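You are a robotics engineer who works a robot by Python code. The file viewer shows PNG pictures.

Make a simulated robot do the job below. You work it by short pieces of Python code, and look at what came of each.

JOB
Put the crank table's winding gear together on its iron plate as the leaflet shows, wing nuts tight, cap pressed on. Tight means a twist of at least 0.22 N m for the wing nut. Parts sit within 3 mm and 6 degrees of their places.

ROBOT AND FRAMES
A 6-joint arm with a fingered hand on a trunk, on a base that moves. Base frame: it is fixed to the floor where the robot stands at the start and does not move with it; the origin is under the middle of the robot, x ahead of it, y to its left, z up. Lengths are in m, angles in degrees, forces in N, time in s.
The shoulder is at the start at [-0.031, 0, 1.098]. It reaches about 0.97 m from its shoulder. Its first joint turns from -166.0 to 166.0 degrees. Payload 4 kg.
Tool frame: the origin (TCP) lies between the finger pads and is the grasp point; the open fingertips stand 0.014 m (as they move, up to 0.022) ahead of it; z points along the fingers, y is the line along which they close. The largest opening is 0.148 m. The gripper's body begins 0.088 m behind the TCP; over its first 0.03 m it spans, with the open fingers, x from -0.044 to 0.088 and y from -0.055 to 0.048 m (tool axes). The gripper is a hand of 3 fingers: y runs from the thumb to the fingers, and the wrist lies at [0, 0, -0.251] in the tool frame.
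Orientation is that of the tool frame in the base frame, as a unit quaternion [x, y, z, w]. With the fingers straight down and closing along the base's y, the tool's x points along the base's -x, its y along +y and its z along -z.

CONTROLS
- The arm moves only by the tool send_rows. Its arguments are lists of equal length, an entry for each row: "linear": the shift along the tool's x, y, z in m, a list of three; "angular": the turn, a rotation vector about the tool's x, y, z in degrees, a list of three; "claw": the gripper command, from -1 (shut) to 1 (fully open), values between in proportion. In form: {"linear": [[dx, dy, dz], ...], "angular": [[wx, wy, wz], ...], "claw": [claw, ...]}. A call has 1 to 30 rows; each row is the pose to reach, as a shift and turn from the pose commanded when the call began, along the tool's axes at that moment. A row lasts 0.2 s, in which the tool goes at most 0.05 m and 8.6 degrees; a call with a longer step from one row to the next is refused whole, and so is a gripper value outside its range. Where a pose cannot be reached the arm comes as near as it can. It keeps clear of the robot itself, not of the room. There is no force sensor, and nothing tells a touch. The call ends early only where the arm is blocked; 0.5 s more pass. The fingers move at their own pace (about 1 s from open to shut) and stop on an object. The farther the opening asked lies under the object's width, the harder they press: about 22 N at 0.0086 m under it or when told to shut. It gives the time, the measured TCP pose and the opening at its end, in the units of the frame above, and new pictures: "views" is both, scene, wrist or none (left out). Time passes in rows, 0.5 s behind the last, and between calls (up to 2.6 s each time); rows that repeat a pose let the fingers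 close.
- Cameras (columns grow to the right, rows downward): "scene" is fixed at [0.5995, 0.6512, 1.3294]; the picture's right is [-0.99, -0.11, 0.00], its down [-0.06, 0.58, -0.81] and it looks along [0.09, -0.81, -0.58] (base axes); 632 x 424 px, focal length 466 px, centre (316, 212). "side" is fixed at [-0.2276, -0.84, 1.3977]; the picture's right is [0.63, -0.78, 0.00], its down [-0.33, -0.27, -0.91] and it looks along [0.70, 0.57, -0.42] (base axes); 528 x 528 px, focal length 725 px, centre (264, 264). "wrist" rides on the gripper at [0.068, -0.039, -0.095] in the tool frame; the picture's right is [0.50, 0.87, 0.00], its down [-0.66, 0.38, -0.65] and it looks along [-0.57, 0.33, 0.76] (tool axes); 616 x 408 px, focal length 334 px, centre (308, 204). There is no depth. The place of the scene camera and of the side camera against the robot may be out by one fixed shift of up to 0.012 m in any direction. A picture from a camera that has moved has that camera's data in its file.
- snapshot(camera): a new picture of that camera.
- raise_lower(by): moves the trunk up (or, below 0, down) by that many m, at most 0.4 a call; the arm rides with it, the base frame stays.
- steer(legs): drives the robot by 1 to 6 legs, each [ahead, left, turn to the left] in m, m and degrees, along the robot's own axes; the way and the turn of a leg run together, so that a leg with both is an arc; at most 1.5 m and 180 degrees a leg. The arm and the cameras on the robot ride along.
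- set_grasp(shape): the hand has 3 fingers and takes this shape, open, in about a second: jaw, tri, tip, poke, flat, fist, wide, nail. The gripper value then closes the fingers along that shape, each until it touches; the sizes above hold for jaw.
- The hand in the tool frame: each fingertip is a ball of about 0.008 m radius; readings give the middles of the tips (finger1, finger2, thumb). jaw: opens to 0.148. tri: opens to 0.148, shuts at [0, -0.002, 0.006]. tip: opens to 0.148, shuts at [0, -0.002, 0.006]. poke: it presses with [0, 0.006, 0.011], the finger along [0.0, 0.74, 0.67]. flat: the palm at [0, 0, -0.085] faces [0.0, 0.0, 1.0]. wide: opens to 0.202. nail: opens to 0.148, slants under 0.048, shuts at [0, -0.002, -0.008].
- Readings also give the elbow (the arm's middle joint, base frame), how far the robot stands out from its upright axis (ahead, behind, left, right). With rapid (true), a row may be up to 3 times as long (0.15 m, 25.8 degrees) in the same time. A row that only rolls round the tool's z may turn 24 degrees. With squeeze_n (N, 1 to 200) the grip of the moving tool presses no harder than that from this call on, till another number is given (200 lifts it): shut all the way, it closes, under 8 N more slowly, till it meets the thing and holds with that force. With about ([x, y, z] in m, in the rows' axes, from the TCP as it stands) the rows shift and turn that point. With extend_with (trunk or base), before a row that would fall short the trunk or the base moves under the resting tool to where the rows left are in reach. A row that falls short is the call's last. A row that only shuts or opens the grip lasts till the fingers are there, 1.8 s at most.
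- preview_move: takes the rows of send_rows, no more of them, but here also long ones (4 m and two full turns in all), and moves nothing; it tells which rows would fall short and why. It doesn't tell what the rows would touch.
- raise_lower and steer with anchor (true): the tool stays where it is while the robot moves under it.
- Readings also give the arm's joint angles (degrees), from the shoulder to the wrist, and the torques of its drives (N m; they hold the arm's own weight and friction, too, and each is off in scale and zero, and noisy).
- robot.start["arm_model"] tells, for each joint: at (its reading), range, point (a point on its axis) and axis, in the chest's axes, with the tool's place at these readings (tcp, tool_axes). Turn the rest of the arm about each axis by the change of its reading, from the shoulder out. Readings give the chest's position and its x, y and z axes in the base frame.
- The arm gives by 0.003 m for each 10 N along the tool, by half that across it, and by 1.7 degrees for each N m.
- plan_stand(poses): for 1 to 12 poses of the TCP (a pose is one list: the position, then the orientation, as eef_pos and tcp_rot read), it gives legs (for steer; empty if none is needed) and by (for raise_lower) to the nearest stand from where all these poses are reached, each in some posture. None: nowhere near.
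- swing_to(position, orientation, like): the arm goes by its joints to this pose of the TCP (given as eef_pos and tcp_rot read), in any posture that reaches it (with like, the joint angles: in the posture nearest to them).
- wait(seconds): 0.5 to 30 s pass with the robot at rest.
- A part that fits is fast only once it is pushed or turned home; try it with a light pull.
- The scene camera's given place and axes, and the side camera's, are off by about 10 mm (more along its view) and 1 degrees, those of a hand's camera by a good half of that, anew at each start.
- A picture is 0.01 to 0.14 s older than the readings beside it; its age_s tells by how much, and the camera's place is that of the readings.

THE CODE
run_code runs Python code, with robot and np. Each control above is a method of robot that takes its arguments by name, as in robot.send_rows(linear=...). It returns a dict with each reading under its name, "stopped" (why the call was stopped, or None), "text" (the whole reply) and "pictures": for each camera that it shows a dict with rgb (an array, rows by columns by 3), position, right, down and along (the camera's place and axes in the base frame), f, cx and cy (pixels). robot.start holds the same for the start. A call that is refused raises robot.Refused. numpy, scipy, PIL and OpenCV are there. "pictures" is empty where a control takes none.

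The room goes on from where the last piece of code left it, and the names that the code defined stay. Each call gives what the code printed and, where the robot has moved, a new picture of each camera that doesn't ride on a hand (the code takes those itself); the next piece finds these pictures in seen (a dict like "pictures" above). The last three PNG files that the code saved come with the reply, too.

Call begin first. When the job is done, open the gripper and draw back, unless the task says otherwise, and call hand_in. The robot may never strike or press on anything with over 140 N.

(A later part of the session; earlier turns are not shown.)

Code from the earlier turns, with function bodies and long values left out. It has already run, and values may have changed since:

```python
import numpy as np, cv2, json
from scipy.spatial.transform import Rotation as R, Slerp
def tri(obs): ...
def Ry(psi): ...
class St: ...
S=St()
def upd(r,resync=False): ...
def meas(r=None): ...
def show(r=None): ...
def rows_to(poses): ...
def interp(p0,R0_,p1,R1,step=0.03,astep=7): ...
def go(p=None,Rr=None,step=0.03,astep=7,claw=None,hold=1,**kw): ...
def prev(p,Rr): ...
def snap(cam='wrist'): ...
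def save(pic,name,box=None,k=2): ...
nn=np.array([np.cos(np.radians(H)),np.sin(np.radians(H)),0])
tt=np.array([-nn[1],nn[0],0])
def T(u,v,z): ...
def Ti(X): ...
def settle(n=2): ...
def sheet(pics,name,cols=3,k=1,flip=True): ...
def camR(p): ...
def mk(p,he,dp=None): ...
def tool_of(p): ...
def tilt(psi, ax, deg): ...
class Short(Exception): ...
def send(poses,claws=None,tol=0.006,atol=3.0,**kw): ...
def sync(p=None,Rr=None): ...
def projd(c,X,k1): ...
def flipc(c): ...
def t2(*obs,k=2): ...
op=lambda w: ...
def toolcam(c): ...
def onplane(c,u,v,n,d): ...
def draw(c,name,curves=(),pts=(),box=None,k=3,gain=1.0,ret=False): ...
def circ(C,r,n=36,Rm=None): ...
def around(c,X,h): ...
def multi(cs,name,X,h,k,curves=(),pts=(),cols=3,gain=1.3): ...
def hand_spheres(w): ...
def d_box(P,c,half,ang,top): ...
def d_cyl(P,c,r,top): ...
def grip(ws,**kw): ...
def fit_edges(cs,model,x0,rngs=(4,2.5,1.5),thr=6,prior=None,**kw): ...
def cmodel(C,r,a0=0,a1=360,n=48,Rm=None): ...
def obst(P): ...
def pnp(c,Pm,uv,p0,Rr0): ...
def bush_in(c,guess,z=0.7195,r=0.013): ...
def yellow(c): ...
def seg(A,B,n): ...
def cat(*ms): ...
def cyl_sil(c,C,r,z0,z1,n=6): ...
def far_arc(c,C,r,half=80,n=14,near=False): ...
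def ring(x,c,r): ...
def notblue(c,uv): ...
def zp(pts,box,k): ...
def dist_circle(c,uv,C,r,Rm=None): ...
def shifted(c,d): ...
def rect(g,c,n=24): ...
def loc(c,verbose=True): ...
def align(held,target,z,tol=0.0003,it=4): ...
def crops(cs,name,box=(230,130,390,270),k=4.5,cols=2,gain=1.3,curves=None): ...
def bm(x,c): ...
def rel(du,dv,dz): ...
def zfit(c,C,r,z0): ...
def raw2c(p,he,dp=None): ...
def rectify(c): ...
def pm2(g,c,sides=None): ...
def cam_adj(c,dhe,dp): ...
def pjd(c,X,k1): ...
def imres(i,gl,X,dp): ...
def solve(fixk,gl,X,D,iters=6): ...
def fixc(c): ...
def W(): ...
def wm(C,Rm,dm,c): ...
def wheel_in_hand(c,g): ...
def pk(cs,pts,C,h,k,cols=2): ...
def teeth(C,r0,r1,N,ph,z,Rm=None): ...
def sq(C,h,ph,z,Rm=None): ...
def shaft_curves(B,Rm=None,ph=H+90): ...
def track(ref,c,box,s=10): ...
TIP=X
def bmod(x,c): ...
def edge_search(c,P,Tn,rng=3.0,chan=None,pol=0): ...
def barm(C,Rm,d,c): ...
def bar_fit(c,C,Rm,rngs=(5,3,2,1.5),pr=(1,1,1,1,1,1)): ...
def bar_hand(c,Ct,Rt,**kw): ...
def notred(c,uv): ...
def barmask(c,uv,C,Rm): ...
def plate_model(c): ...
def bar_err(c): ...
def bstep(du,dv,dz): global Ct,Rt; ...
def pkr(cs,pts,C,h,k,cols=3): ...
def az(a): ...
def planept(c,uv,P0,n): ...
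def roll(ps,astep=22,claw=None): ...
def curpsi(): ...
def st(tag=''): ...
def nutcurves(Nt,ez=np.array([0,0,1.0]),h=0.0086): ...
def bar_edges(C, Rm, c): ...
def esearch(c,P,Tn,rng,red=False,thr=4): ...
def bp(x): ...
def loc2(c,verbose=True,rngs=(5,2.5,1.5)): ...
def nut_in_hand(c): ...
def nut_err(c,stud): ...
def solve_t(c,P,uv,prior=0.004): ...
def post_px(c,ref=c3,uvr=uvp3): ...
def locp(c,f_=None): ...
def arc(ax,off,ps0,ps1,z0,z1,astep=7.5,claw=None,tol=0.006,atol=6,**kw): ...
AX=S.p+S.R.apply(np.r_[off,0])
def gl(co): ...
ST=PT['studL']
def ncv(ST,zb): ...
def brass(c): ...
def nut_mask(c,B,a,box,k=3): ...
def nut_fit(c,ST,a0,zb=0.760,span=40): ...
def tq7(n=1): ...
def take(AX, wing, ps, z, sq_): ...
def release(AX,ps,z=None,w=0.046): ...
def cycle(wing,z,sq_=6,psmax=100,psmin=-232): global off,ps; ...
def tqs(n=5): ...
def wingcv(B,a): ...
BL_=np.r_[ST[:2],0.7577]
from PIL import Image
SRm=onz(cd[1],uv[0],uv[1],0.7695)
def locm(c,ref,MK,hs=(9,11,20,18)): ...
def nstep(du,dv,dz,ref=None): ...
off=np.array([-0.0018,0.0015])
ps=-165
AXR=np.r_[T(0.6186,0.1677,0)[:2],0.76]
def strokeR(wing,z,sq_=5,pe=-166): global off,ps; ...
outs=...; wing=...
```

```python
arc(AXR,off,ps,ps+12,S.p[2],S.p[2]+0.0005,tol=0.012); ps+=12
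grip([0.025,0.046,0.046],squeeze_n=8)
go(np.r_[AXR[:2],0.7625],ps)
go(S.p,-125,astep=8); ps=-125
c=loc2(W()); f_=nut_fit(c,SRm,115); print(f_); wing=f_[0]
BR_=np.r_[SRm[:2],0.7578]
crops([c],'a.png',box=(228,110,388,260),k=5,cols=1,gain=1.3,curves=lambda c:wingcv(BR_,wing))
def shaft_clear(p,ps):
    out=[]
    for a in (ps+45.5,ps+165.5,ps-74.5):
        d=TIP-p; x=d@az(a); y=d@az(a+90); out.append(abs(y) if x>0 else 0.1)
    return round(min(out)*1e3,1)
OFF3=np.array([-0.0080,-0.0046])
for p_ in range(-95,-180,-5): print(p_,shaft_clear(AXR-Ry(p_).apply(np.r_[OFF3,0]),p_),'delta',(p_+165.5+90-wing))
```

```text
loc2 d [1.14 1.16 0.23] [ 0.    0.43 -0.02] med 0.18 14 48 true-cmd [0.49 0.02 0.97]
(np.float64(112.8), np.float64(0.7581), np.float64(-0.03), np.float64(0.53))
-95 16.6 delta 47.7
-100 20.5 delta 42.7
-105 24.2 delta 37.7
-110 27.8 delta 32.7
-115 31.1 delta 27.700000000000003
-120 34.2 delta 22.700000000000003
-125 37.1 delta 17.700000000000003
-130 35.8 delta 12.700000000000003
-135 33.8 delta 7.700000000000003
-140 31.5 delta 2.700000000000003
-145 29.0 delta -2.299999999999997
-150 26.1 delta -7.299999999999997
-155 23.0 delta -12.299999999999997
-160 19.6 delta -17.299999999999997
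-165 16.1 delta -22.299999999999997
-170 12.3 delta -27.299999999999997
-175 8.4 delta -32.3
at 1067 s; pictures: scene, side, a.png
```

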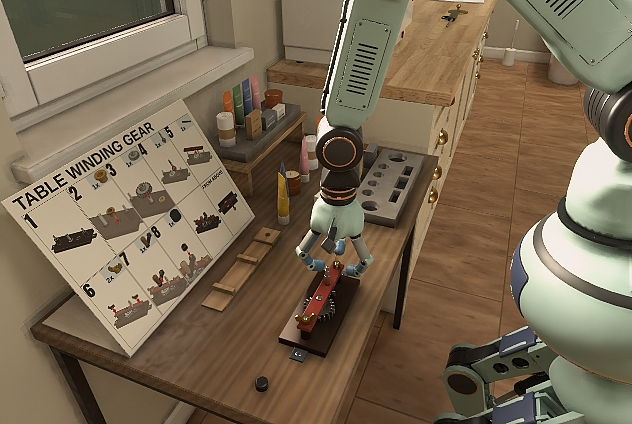

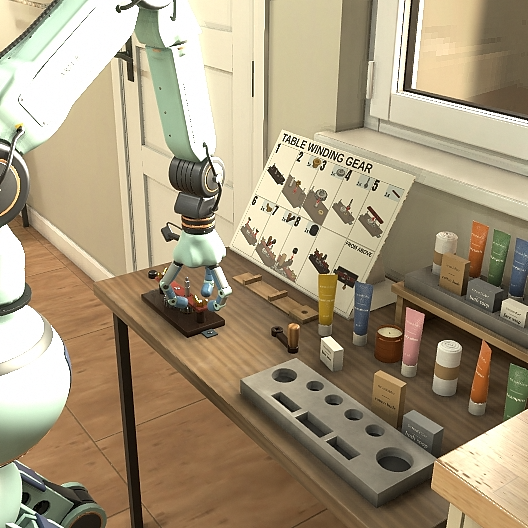

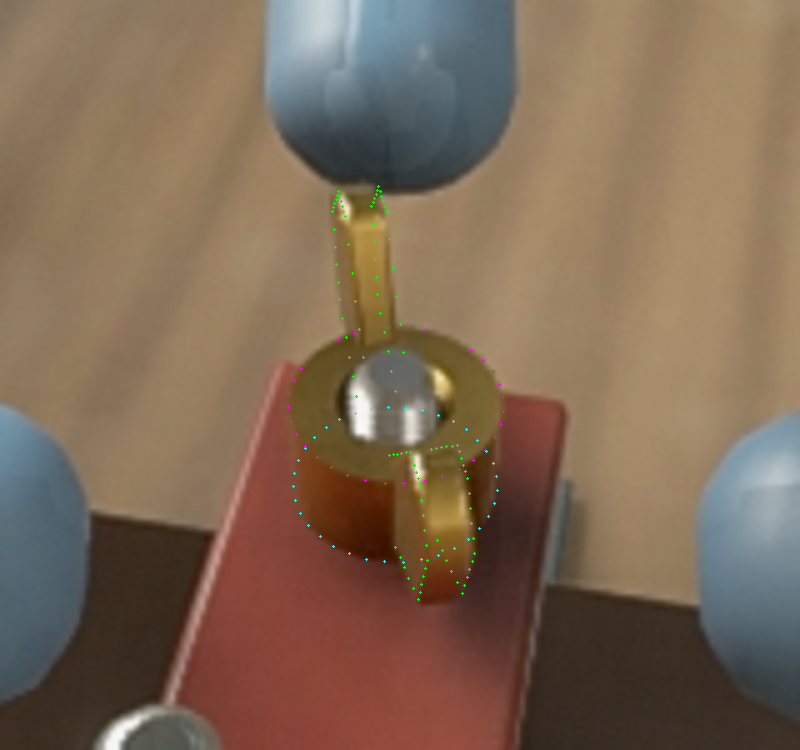

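```python
go(S.p,-101,astep=8); ps=-101
go(np.r_[(AXR-Ry(ps).apply(np.r_[OFF3,0]))[:2],0.761],ps,step=0.005)
grip([0.035,0.028,0.022,0.022],squeeze_n=40); st()
arc(AXR,OFF3,ps,ps-4,S.p[2],S.p[2]); ps-=4
tq0=tqs(10); print(ps,tq0)
cs=[loc2(W())]
for d in (12,10,11,11,10):
    arc(AXR,OFF3,ps,ps-d,S.p[2],S.p[2],astep=3,tol=0.012); ps-=d
    t_=tqs(7)-tq0; c=loc2(W(),verbose=False); cs.append(c)
    print(ps,np.round(t_,2),S.last['opening'],np.round((Ti(c['tp'])-Ti(S.p))*1e3,1),shaft_clear(c['tp'],ps))
    if t_[6]>0.36: break
crops(cs,'a.png',box=(238,130,378,260),k=3.5,cols=3,gain=1.4); save(c,'b.png',None,2)
```

```text
cmd [0.6226 0.176  0.761 ] eef [0.6216 0.1758 0.7608] op 0.0204 r [17.4 17.5 18.1] z [-8.3 -7.8 -7.5] tq [-0.91, -17.0, 1.98, -1.67, -0.14, -0.04, 0.09]
-105 [ -0.64 -16.76   1.46  -1.05  -0.13  -0.12   0.19]
 loc2 d [-0.37  0.03  0.47] [0.   0.02 0.01] med 0.48 15 39 true-cmd [-0.16 -0.06  0.61]
-117 [0.25 0.48 0.55 0.36 0.07 0.24 0.05] 0.0213 [-0.1  0.   1.7] 32.3
-127 [ 0.31 -0.07  0.07 -0.15  0.15  0.04  0.12] 0.0218 [ 0.6 -0.7  0.2] 37.2
-138 [ 0.19 -0.08  0.31 -0.28  0.18 -0.06  0.14] 0.022 [ 0.2 -0.2  0.6] 32.5
-149 [ 0.33 -0.98  0.02 -1.66  0.2  -0.65  0.2 ] 0.0218 [-0.6  0.1  0.4] 27.0
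-159 [ 0.8  -1.35  0.06 -2.37  0.13 -0.78  0.23] 0.0218 [-0.4 -0.2  0.2] 20.8
at 1098 s; pictures: scene, side, a.png, b.png
```

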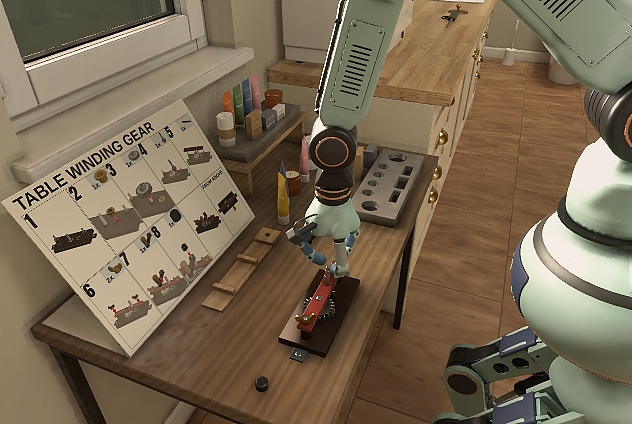

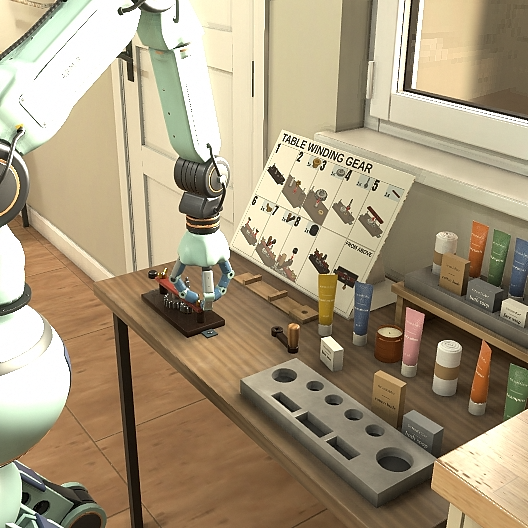

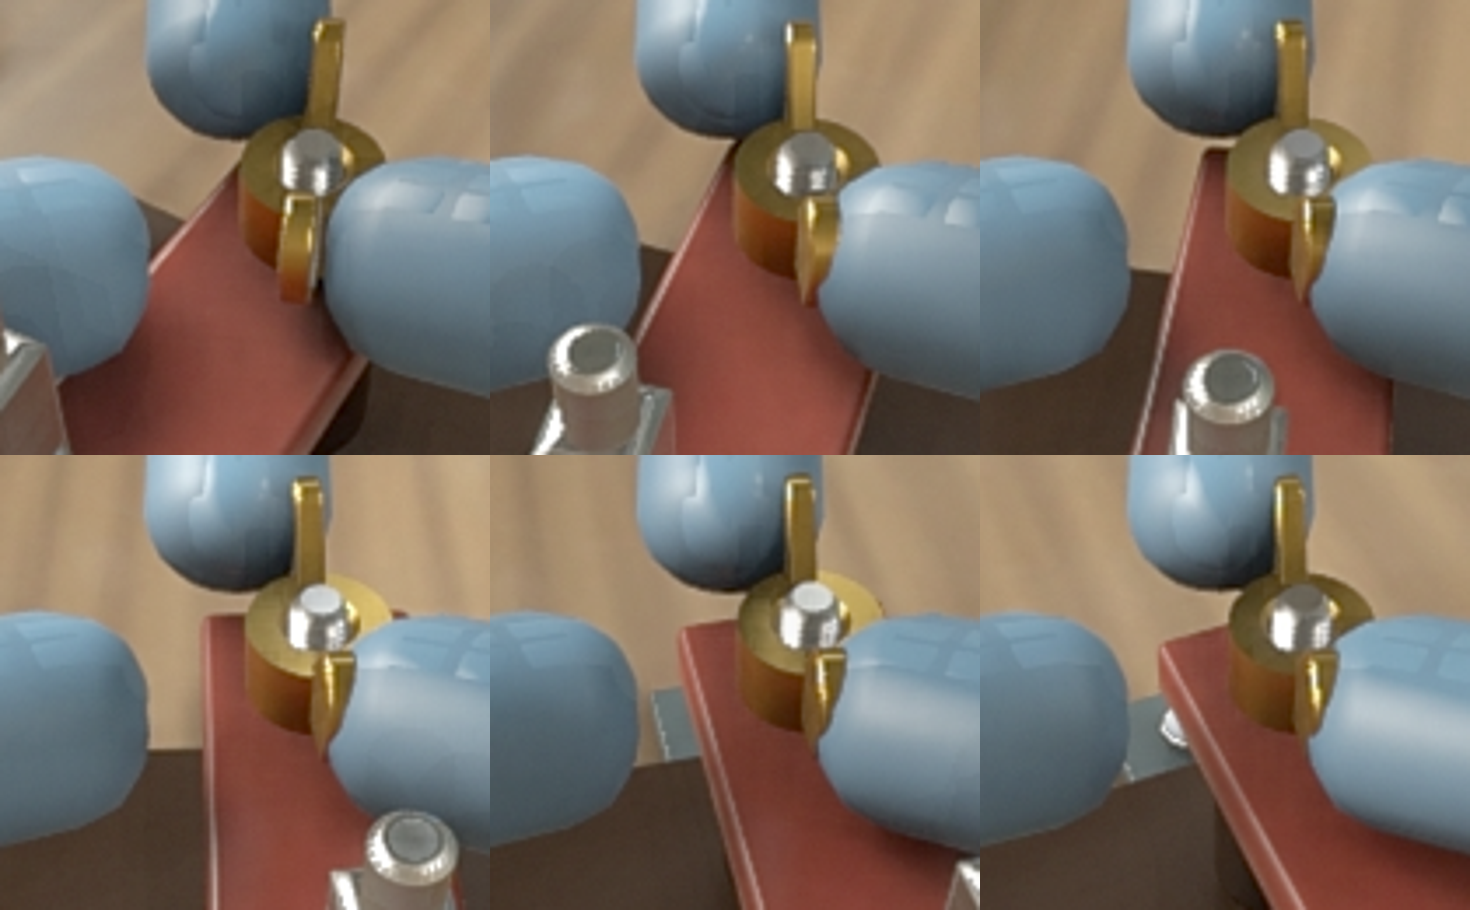

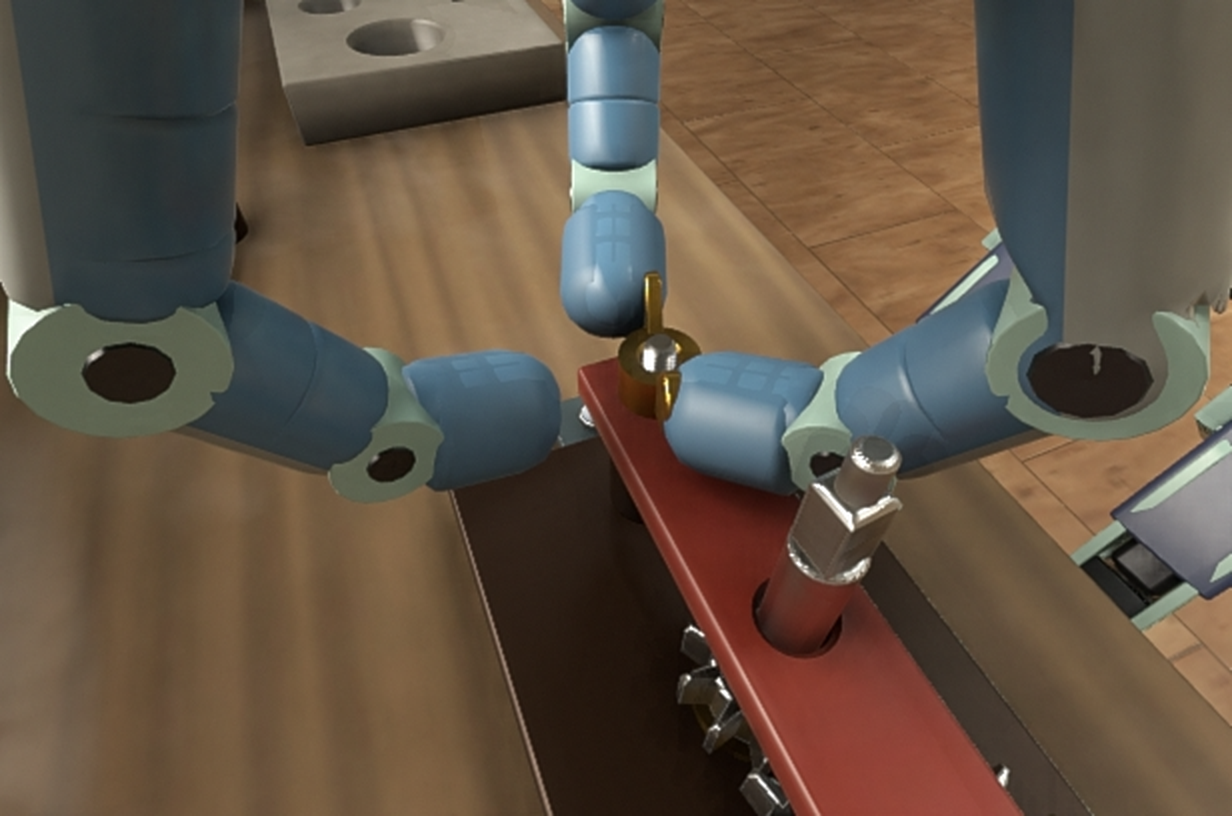

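```python
arc(AXR,OFF3,ps,ps+22,S.p[2],S.p[2],astep=5,tol=0.012); ps+=22
print(tqs(6)-tq0)
grip([0.03,0.04,0.04],squeeze_n=8)
go(np.r_[S.p[:2],0.772],ps,step=0.006)
c=loc2(W()); f_=nut_fit(c,SRm,77); print(f_); wing=f_[0]
shaftP=np.array([[*TIP[:2],z,r_] for z,r_ in ((0.7952,0.0024),(0.792,0.0024),(0.7885,0.0045),(0.785,0.0048),(0.78,0.005),(0.775,0.005),(0.77,0.005))])
def clr(p,Rr,w):
    H_=hand_spheres(w); Q=p+Rr.apply(H_[:,:3])
    D=np.linalg.norm(Q[:,None]-shaftP[None,:,:3],axis=2)-H_[:,3:]-shaftP[None,:,3]
    return round(D.min()*1e3,1)
for p_ in range(-140,-215,-5):
    o=[]
    for zt in (0.775,0.777):
        pp=np.r_[(AXR-Ry(p_).apply(np.r_[OFF3,0]))[:2],zt]; o.append(clr(pp,Ry(p_),0.019))
    # tilted 12 degrees away from the shaft, about the line through the two tips
    Rt_=R.from_rotvec(np.radians(12)*az(p_+165.5-90)*np.sign(1))*Ry(p_)
    o2=[]
    for sg in (1,-1):
        Rt_=R.from_rotvec(sg*np.radians(12)*az(p_+165.5+90))*Ry(p_)
        pp=np.r_[AXR[:2],0.769]-Rt_.apply(np.r_[OFF3,0.006]); o2.append(clr(pp,Rt_,0.019))
    print(p_,'wing',p_+165.5+90-22,o,o2)
```

```text
[ 0.34 -0.34  0.49 -0.21  0.01  0.08 -0.05]
 loc2 d [ 0.08 -1.68 -2.73] [-0.01 -0.    0.27] med 0.14 10 30 true-cmd [-0.99 -2.81 -3.02]
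(np.float64(76.0), np.float64(0.7579), np.float64(1.31), np.float64(0.49))
-140 wing 93.5 [np.float64(17.5), np.float64(17.7)] [np.float64(14.0), np.float64(18.9)]
-145 wing 88.5 [np.float64(15.3), np.float64(15.5)] [np.float64(11.6), np.float64(17.3)]
-150 wing 83.5 [np.float64(12.7), np.float64(12.9)] [np.float64(9.2), np.float64(15.3)]
-155 wing 78.5 [np.float64(10.3), np.float64(10.5)] [np.float64(7.0), np.float64(13.1)]
-160 wing 73.5 [np.float64(7.8), np.float64(8.3)] [np.float64(4.9), np.float64(10.5)]
-165 wing 68.5 [np.float64(5.5), np.float64(6.3)] [np.float64(3.2), np.float64(8.0)]
-170 wing 63.5 [np.float64(3.4), np.float64(4.3)] [np.float64(2.4), np.float64(5.1)]
-175 wing 58.5 [np.float64(1.4), np.float64(2.4)] [np.float64(2.4), np.float64(2.6)]
-180 wing 53.5 [np.float64(0.2), np.float64(1.4)] [np.float64(3.4), np.float64(0.2)]
-185 wing 48.5 [np.float64(0.1), np.float64(1.3)] [np.float64(5.1), np.float64(-2.2)]
-190 wing 43.5 [np.float64(1.2), np.float64(2.3)] [np.float64(7.3), np.float64(-3.6)]
-195 wing 38.5 [np.float64(3.1), np.float64(4.1)] [np.float64(9.6), np.float64(-3.3)]
-200 wing 33.5 [np.float64(5.6), np.float64(6.4)] [np.float64(12.0), np.float64(-1.4)]
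-205 wing 28.5 [np.float64(8.5), np.float64(9.2)] [np.float64(14.7), np.float64(1.2)]
-210 wing 23.5 [np.float64(11.4), np.float64(12.1)] [np.float64(17.2), np.float64(4.3)]
at 1104 s; pictures: scene, side
```

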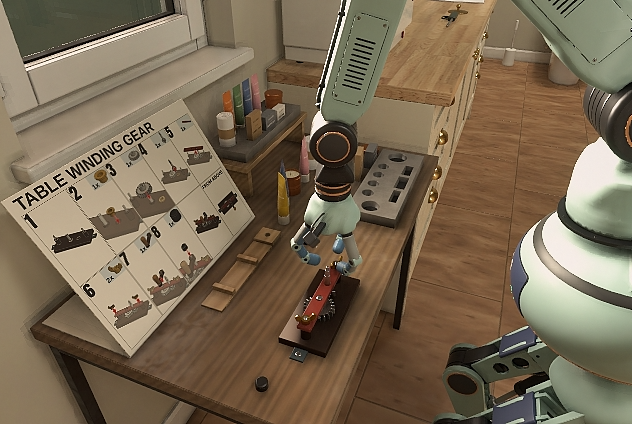

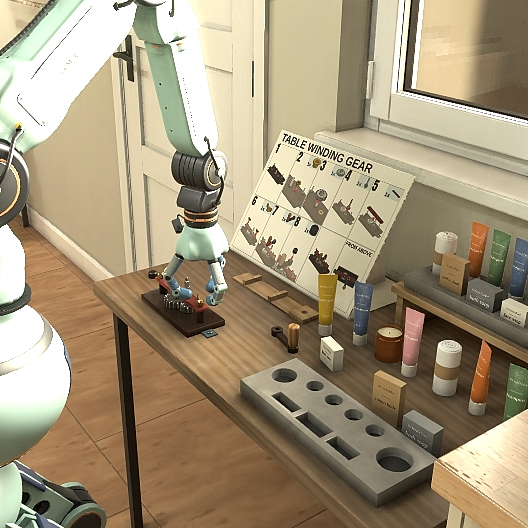

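```python
def cpose(p_,lean=9,zc=0.7697):
    Rr=R.from_rotvec(np.radians(lean)*nn)*Ry(p_)
    return np.r_[AXR[:2],zc]-Rr.apply(np.r_[OFF3,0.006]),Rr
print((cpose(-180)[1].apply([0,0,-1]))@tt)
for p_ in range(-130,-215,-10):
    pp,Rr=cpose(p_); tips=pp+Rr.apply([[0.016,0.00925,0.006],[-0.016,0.00925,0.006],[0,-0.0185,0.006]])
    print(p_,clr(pp,Rr,0.019),clr(pp,Rr,0.04),np.round((tips[:,2]-0.7578)*1e3,1))
go(np.r_[S.p[:2],0.86],ps,step=0.02)
upd(robot.set_grasp(shape='jaw')); S.claw=1
for w in (0.04,0.021):
    grip([w,w,w],squeeze_n=40); upd(robot.wait(seconds=0.5)); st()
grip([0.04,0.04])
```

```text
-0.15643446504023087
-130 21.4 21.0 [14.4  9.9 13.9]
-140 19.2 16.8 [13.8  9.6 14.2]
-150 15.9 12.9 [13.1  9.5 14.3]
-160 12.1 8.0 [12.3  9.4 14.4]
-170 9.1 2.8 [11.6  9.4 14.4]
-180 7.5 -0.3 [10.8  9.5 14.3]
-190 8.4 0.6 [10.1  9.6 14.2]
-200 11.8 5.0 [ 9.4  9.8 14. ]
-210 16.2 11.0 [ 8.9 10.1 13.7]
 cmd [0.6267 0.1721 0.86  ] eef [0.6279 0.1707 0.8595] op 0.0389 r [27.7 27.4 28.3] z [5.9 6.  6.1] tq [-0.2, -14.66, 1.87, -3.02, -0.1, -0.11, 0.2]
 cmd [0.6267 0.1721 0.86  ] eef [0.6279 0.1707 0.8595] op 0.0204 r [18.5 18.7 17.9] z [6.8 6.1 5.8] tq [-0.67, -15.24, 1.87, -2.28, -0.04, -0.2, 0.22]
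at 1113 s; pictures: scene, side
```

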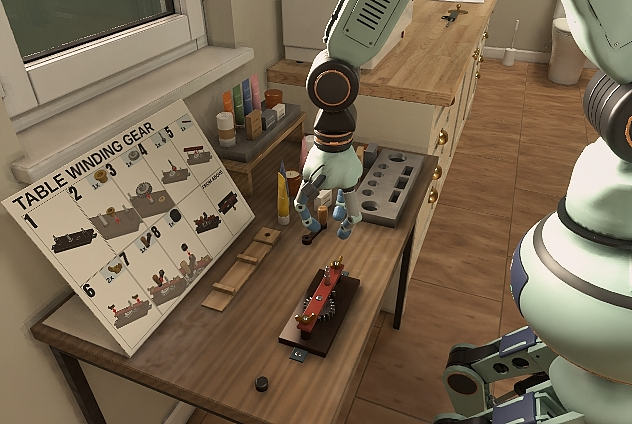

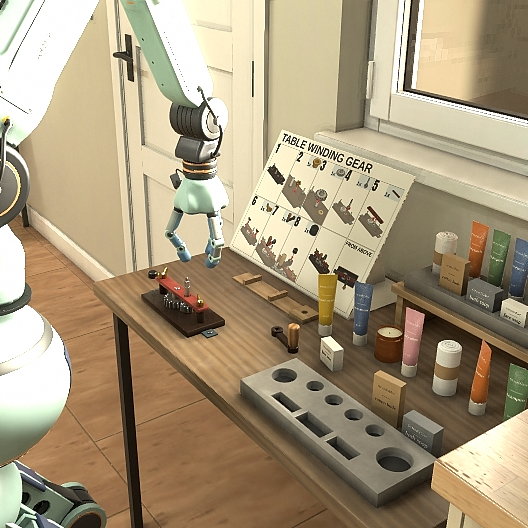

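```python
def cp_(p_): return cpose(p_,7,0.769)
print([clr(*cp_(p_),0.019) for p_ in (-170,-180,-190)])
ps=-132
pp,Rr=cp_(ps)
go(pp+[0,0,0.05],Rr); go(pp+[0,0,0.012],Rr,step=0.015); go(pp,Rr,step=0.005)
grip([0.03,0.021,0.021,0.021],squeeze_n=40); st()
def carc(a,b,stp=3):
    n=int(np.ceil(abs(b-a)/stp)); poses=[cp_(a+(b-a)*(i+1)/n) for i in range(n)]
    send(poses+[poses[-1]],[S.claw]*(n+1),tol=0.012,atol=6)
carc(ps,ps-5); ps-=5
tq0=tqs(12); print(ps,tq0); cs=[W()]
for d in (18,10,10,10,8):
    carc(ps,ps-d); ps-=d
    t_=tqs(8)-tq0; c=W(); cs.append(c)
    print(ps,np.round(t_,2),S.last['opening'],np.round((Ti(c['tp'])-Ti(S.p))*1e3,1),clr(c['tp'],c['tR'],0.019))
    if t_[6]>0.36: break
crops(cs,'a.png',box=(248,140,428,320),k=2.7,cols=3,gain=1.4)
```

```text
[np.float64(7.8), np.float64(5.9), np.float64(6.9)]
 cmd [0.6263 0.172  0.7756] eef [0.6258 0.1701 0.7768] op 0.0194 r [17.1 19.1 20.7] z [6.3 6.7 7.1] tq [-0.53, -16.09, 1.77, -1.81, -0.02, 0.02, 0.14]
-137 [ -0.77 -16.32   1.67  -1.31  -0.08  -0.07   0.16]
-155 [ 0.85 -0.51  0.08 -0.95  0.03 -0.46  0.06] 0.0215 [-0.9  0.3 -0.5] 13.4
-165 [ 0.85 -1.62  0.38 -1.99  0.27 -0.75  0.27] 0.0216 [-1.2 -1.   0.8] 11.0
-175 [ 1.01 -0.92 -0.08 -1.91  0.31 -0.87  0.3 ] 0.0204 [-0.8  0.2  0.1] 6.8
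-185 [ 2.05 -1.62  0.08 -3.01  0.23 -1.48  0.32] 0.0209 [-2.2  1.5 -0.1] 4.5
-193 [ 3.2  -0.89 -0.17 -2.55  0.12 -1.65  0.34] 0.0203 [-1.1  0.9 -0.1] 6.3
at 1149 s; pictures: scene, side, a.png
```

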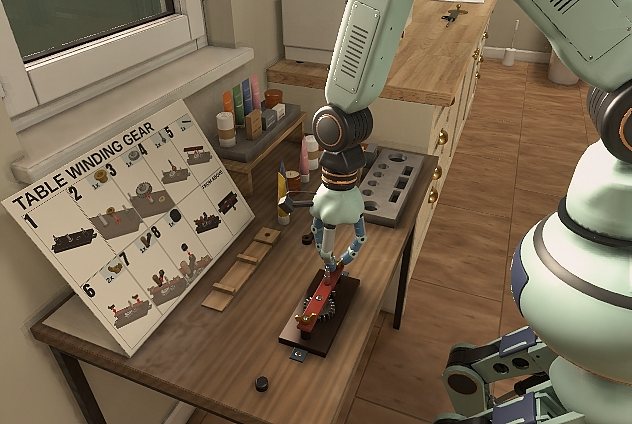

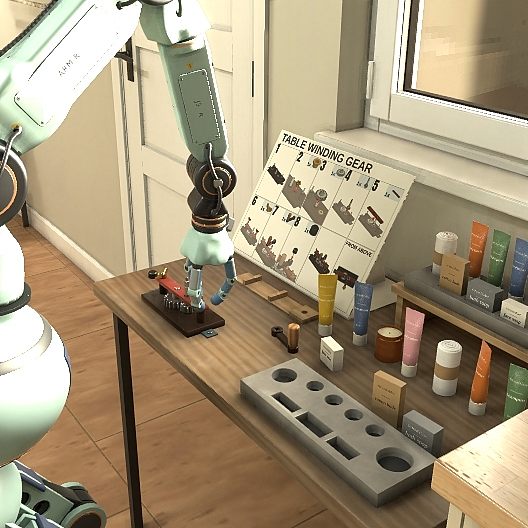

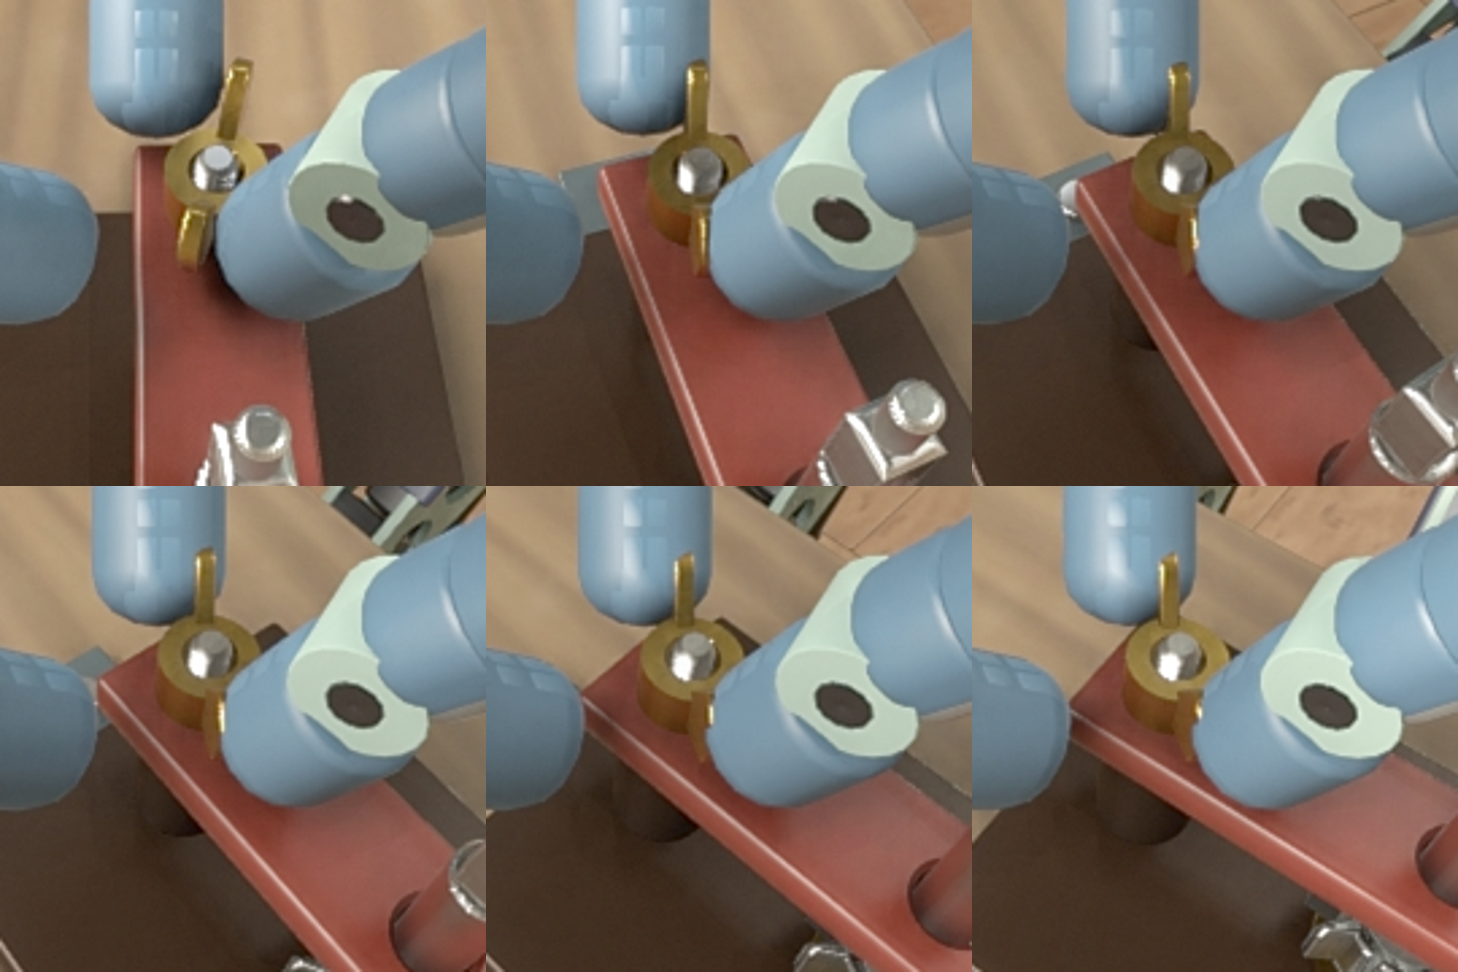

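```python
carc(ps,ps-8); ps-=8
print(ps,np.round(tqs(10)-tq0,2))
carc(ps,ps+26,5); ps+=26
print(ps,np.round(tqs(6)-tq0,2))
go(S.p+[0,0,0.03]-tt*0.003,S.R,step=0.006)
go(np.r_[AXR[:2],0.825],ps)
grip([0.06,0.06])
roll(-135.5); ps=-135.5
go(np.r_[AXR[:2],0.80],ps)
cR=loc2(W()); fR=nut_fit(cR,SRm,35); print('R',fR)
go(np.r_[AXR[:2],0.83],ps)
go(np.r_[AX[:2],0.83],ps); go(np.r_[AX[:2],0.80],ps)
cL=loc2(W()); fL=nut_fit(cL,ST,30); print('L',fL)
ims_=[draw(cR,None,wingcv(BR_,fR[0]),box=around(cR,BR_+[0,0,0.008],55),k=6,gain=1.2,ret=True),draw(cL,None,wingcv(BL_,30.5),box=around(cL,BL_+[0,0,0.008],55),k=6,gain=1.2,ret=True)]
Image.fromarray(np.hstack([np.asarray(i) for i in ims_])).save('a.png')
```

```text
-201 [ 3.   -1.04 -0.07 -2.65  0.21 -1.69  0.34]
-175 [ 0.29 -0.17  0.11  0.1   0.   -0.04  0.  ]
 loc2 d [ 1.96  2.14 -0.22] [0.   0.47 0.04] med 0.26 22 49 true-cmd [ 1.09  0.59 -0.17]
R (np.float64(37.4), np.float64(0.7581), np.float64(0.4), np.float64(0.41))
 loc2 d [-0.16 -0.26 -1.58] [-0.21  0.03  0.  ] med 0.28 77 65 true-cmd [-1.18 -1.03 -1.13]
L (np.float64(30.3), np.float64(0.7579), np.float64(0.19), np.float64(0.41))
at 1167 s; pictures: scene, side, a.png
```

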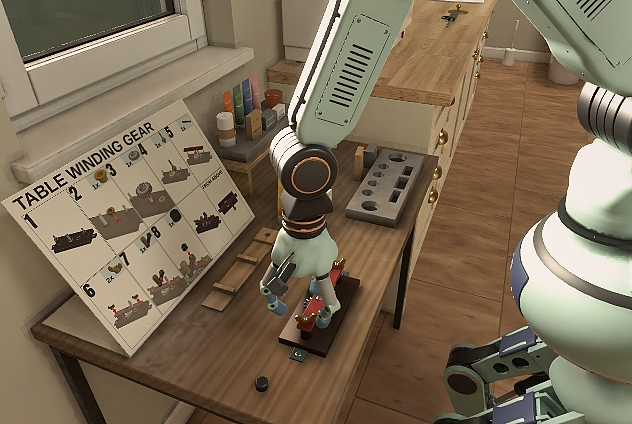

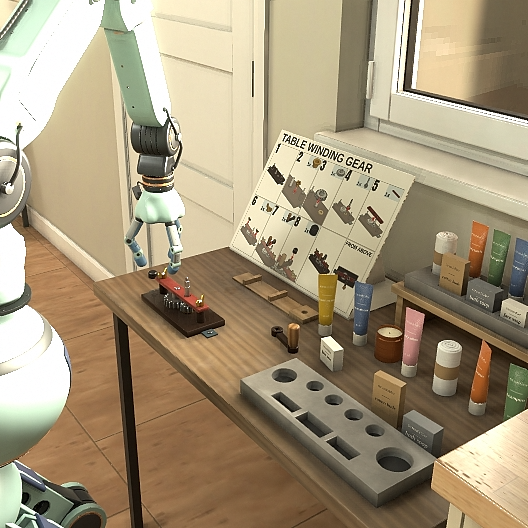

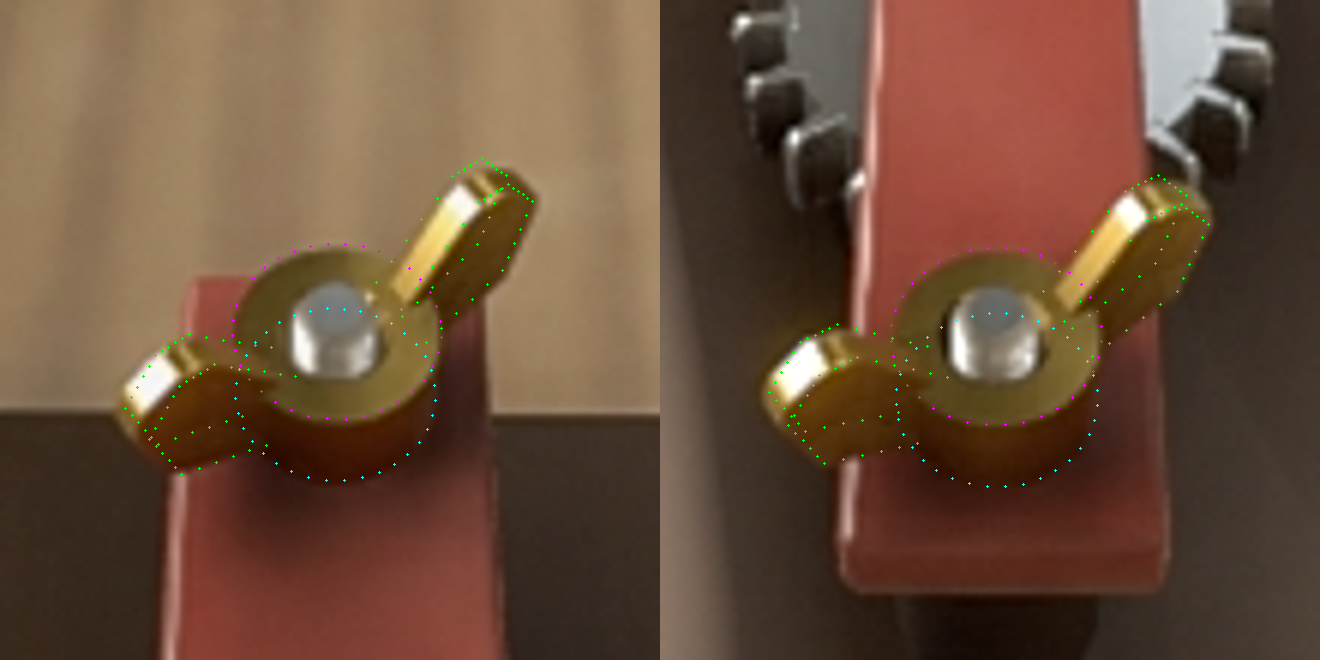

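```python
go(np.r_[S.p[:2],0.84],ps)
go(T(0.70,0.07,0.84),ps)
go(T(0.705,0.06,0.805),ps)
ck=[]
for ps in (-135.5,-195.5,-75.5,-15.5,44.5):
    roll(ps); ck.append(W())
multi(ck,'a.png',T(0.714,0.04,0.73),100,2.5,cols=3,gain=1.8)
go(T(0.705,0.06,0.86),ps); roll(-45.5); ps=-45.5
go(T(0.74,0.20,0.87),tilt(-45.5,'p',-15))
cf=W(); save(cf,'b.png',None,2.4)
```

```text
at 1180 s; pictures: scene, side, a.png, b.png
```

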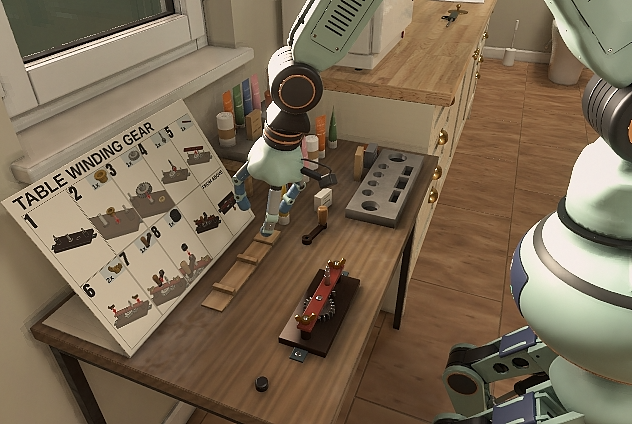

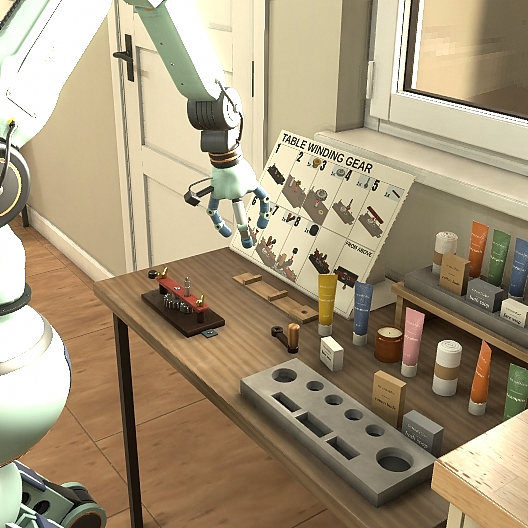

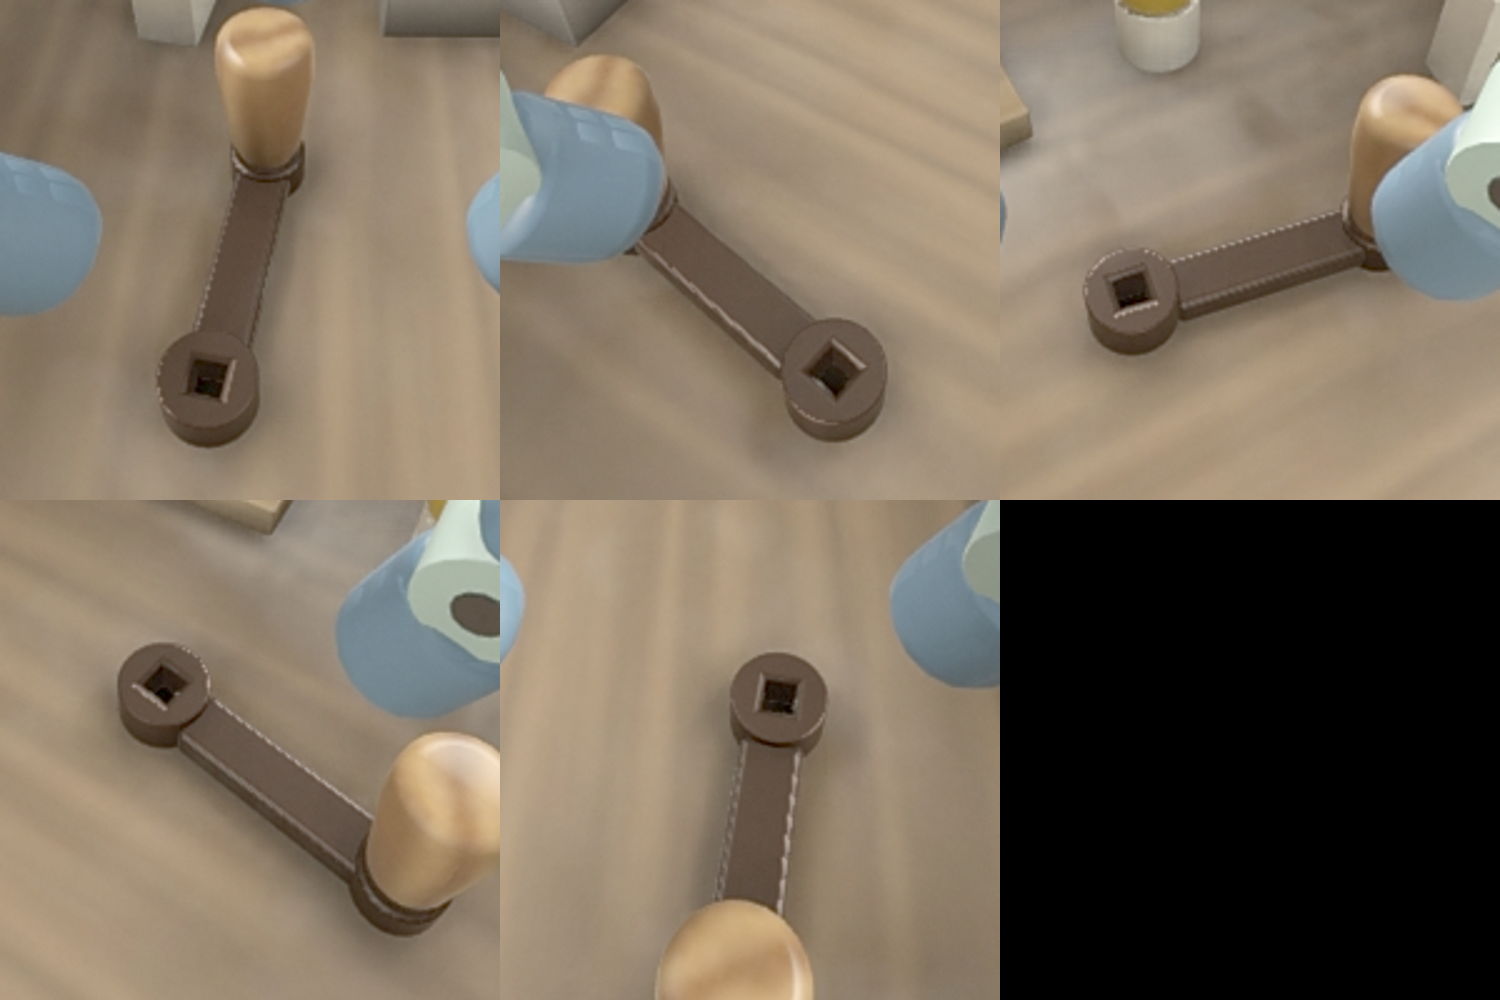

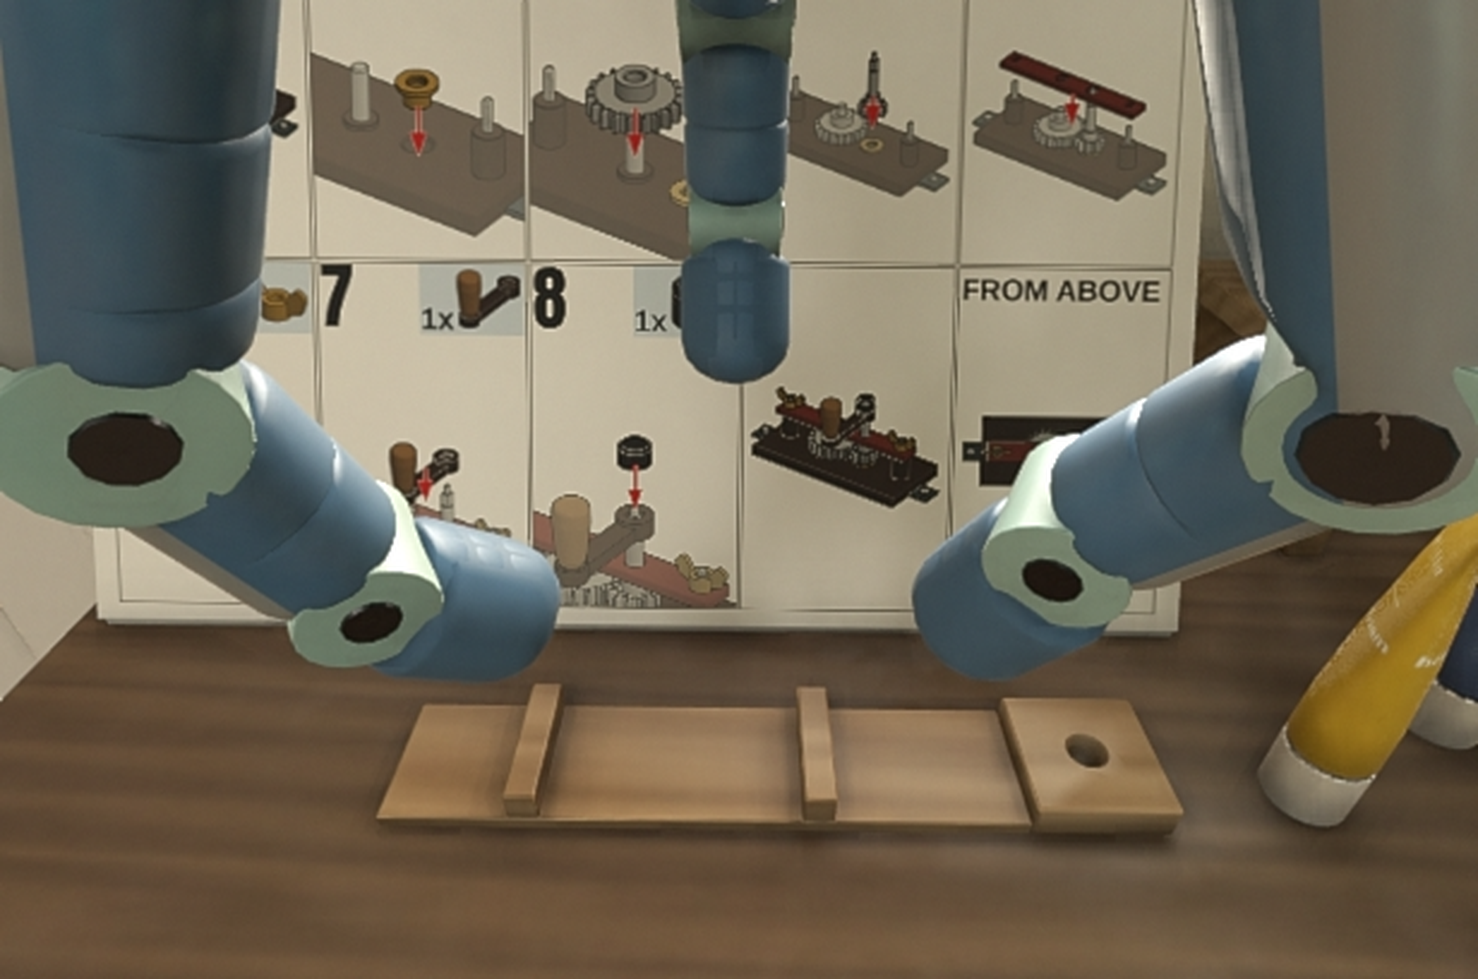

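```python
C0_=T(0.714,0.04,0.73)
X=pk(ck,[(208,376),(834,368),(1131,291),(162,685),(779,695)],C0_,100,2.5,cols=3); KH=X[0]; print(Ti(KH),X[1])
ob=pkr(ck,[(265,38),(1410,101),(448,778)],C0_,100,2.5); X=tri([(c,uv[0],uv[1]) for c,uv in ob]); KT=X[0]; print(Ti(KT),X[1])
d=Ti(KT)-Ti(KH); ka=np.degrees(np.arctan2(d[1],d[0])); print(ka,np.hypot(d[0],d[1]))
def crank_cv(KH,ka,L=0.062,Rm=None):
    Rm=Rm or R.identity()
    e=Rm.apply(az(ka)); n=Rm.apply(az(ka+90)); z=Rm.apply([0,0,1.0])
    def ci(C,r): a=np.radians(np.arange(0,360,10)); return C+r*(np.cos(a)[:,None]*e+np.sin(a)[:,None]*n)
    def sqq(C,h): q=[C+h*(a*e+b*n) for a,b in ((1,1),(1,-1),(-1,-1),(-1,1),(1,1))]; return np.vstack([np.linspace(q[i],q[i+1],6) for i in range(4)])
    B=KH-z*0.012; E=B+e*L
    arm=np.vstack([np.linspace(B+e*0.01+n*s*0.0065+z*0.008,E-e*0.008+n*s*0.0065+z*0.008,14) for s in (1,-1)])
    return [np.vstack([ci(KH,0.0105),ci(B,0.0105)]),sqq(KH,0.0045),arm,np.vstack([ci(E,0.009),ci(E+z*0.010,0.009)]),np.vstack([ci(E+z*0.045,0.0095),ci(E+z*0.052,0.006)])]
multi(ck,'a.png',T(0.714,0.045,0.73),110,2.25,cols=3,gain=1.8,curves=crank_cv(KH,ka,np.hypot(d[0],d[1])))
multi(ck,'b.png',KH,30,8,cols=3,gain=2.2,curves=crank_cv(KH,ka,np.hypot(d[0],d[1])))
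```

```text
[0.7224 0.0661 0.7213] [array([-0.1,  1.3]), array([ 1.1, -1.8]), array([1.1, 0.4]), array([0.6, 0.3]), array([ 2.5, -0.4])]
[0.7113 0.0063 0.7644] [array([-0. , -1.1]), array([-0.4,  2.3]), array([ 1.2, -1.5])]
-100.54734122703063 0.06088961878359698
at 1180 s; pictures: a.png, b.png
```

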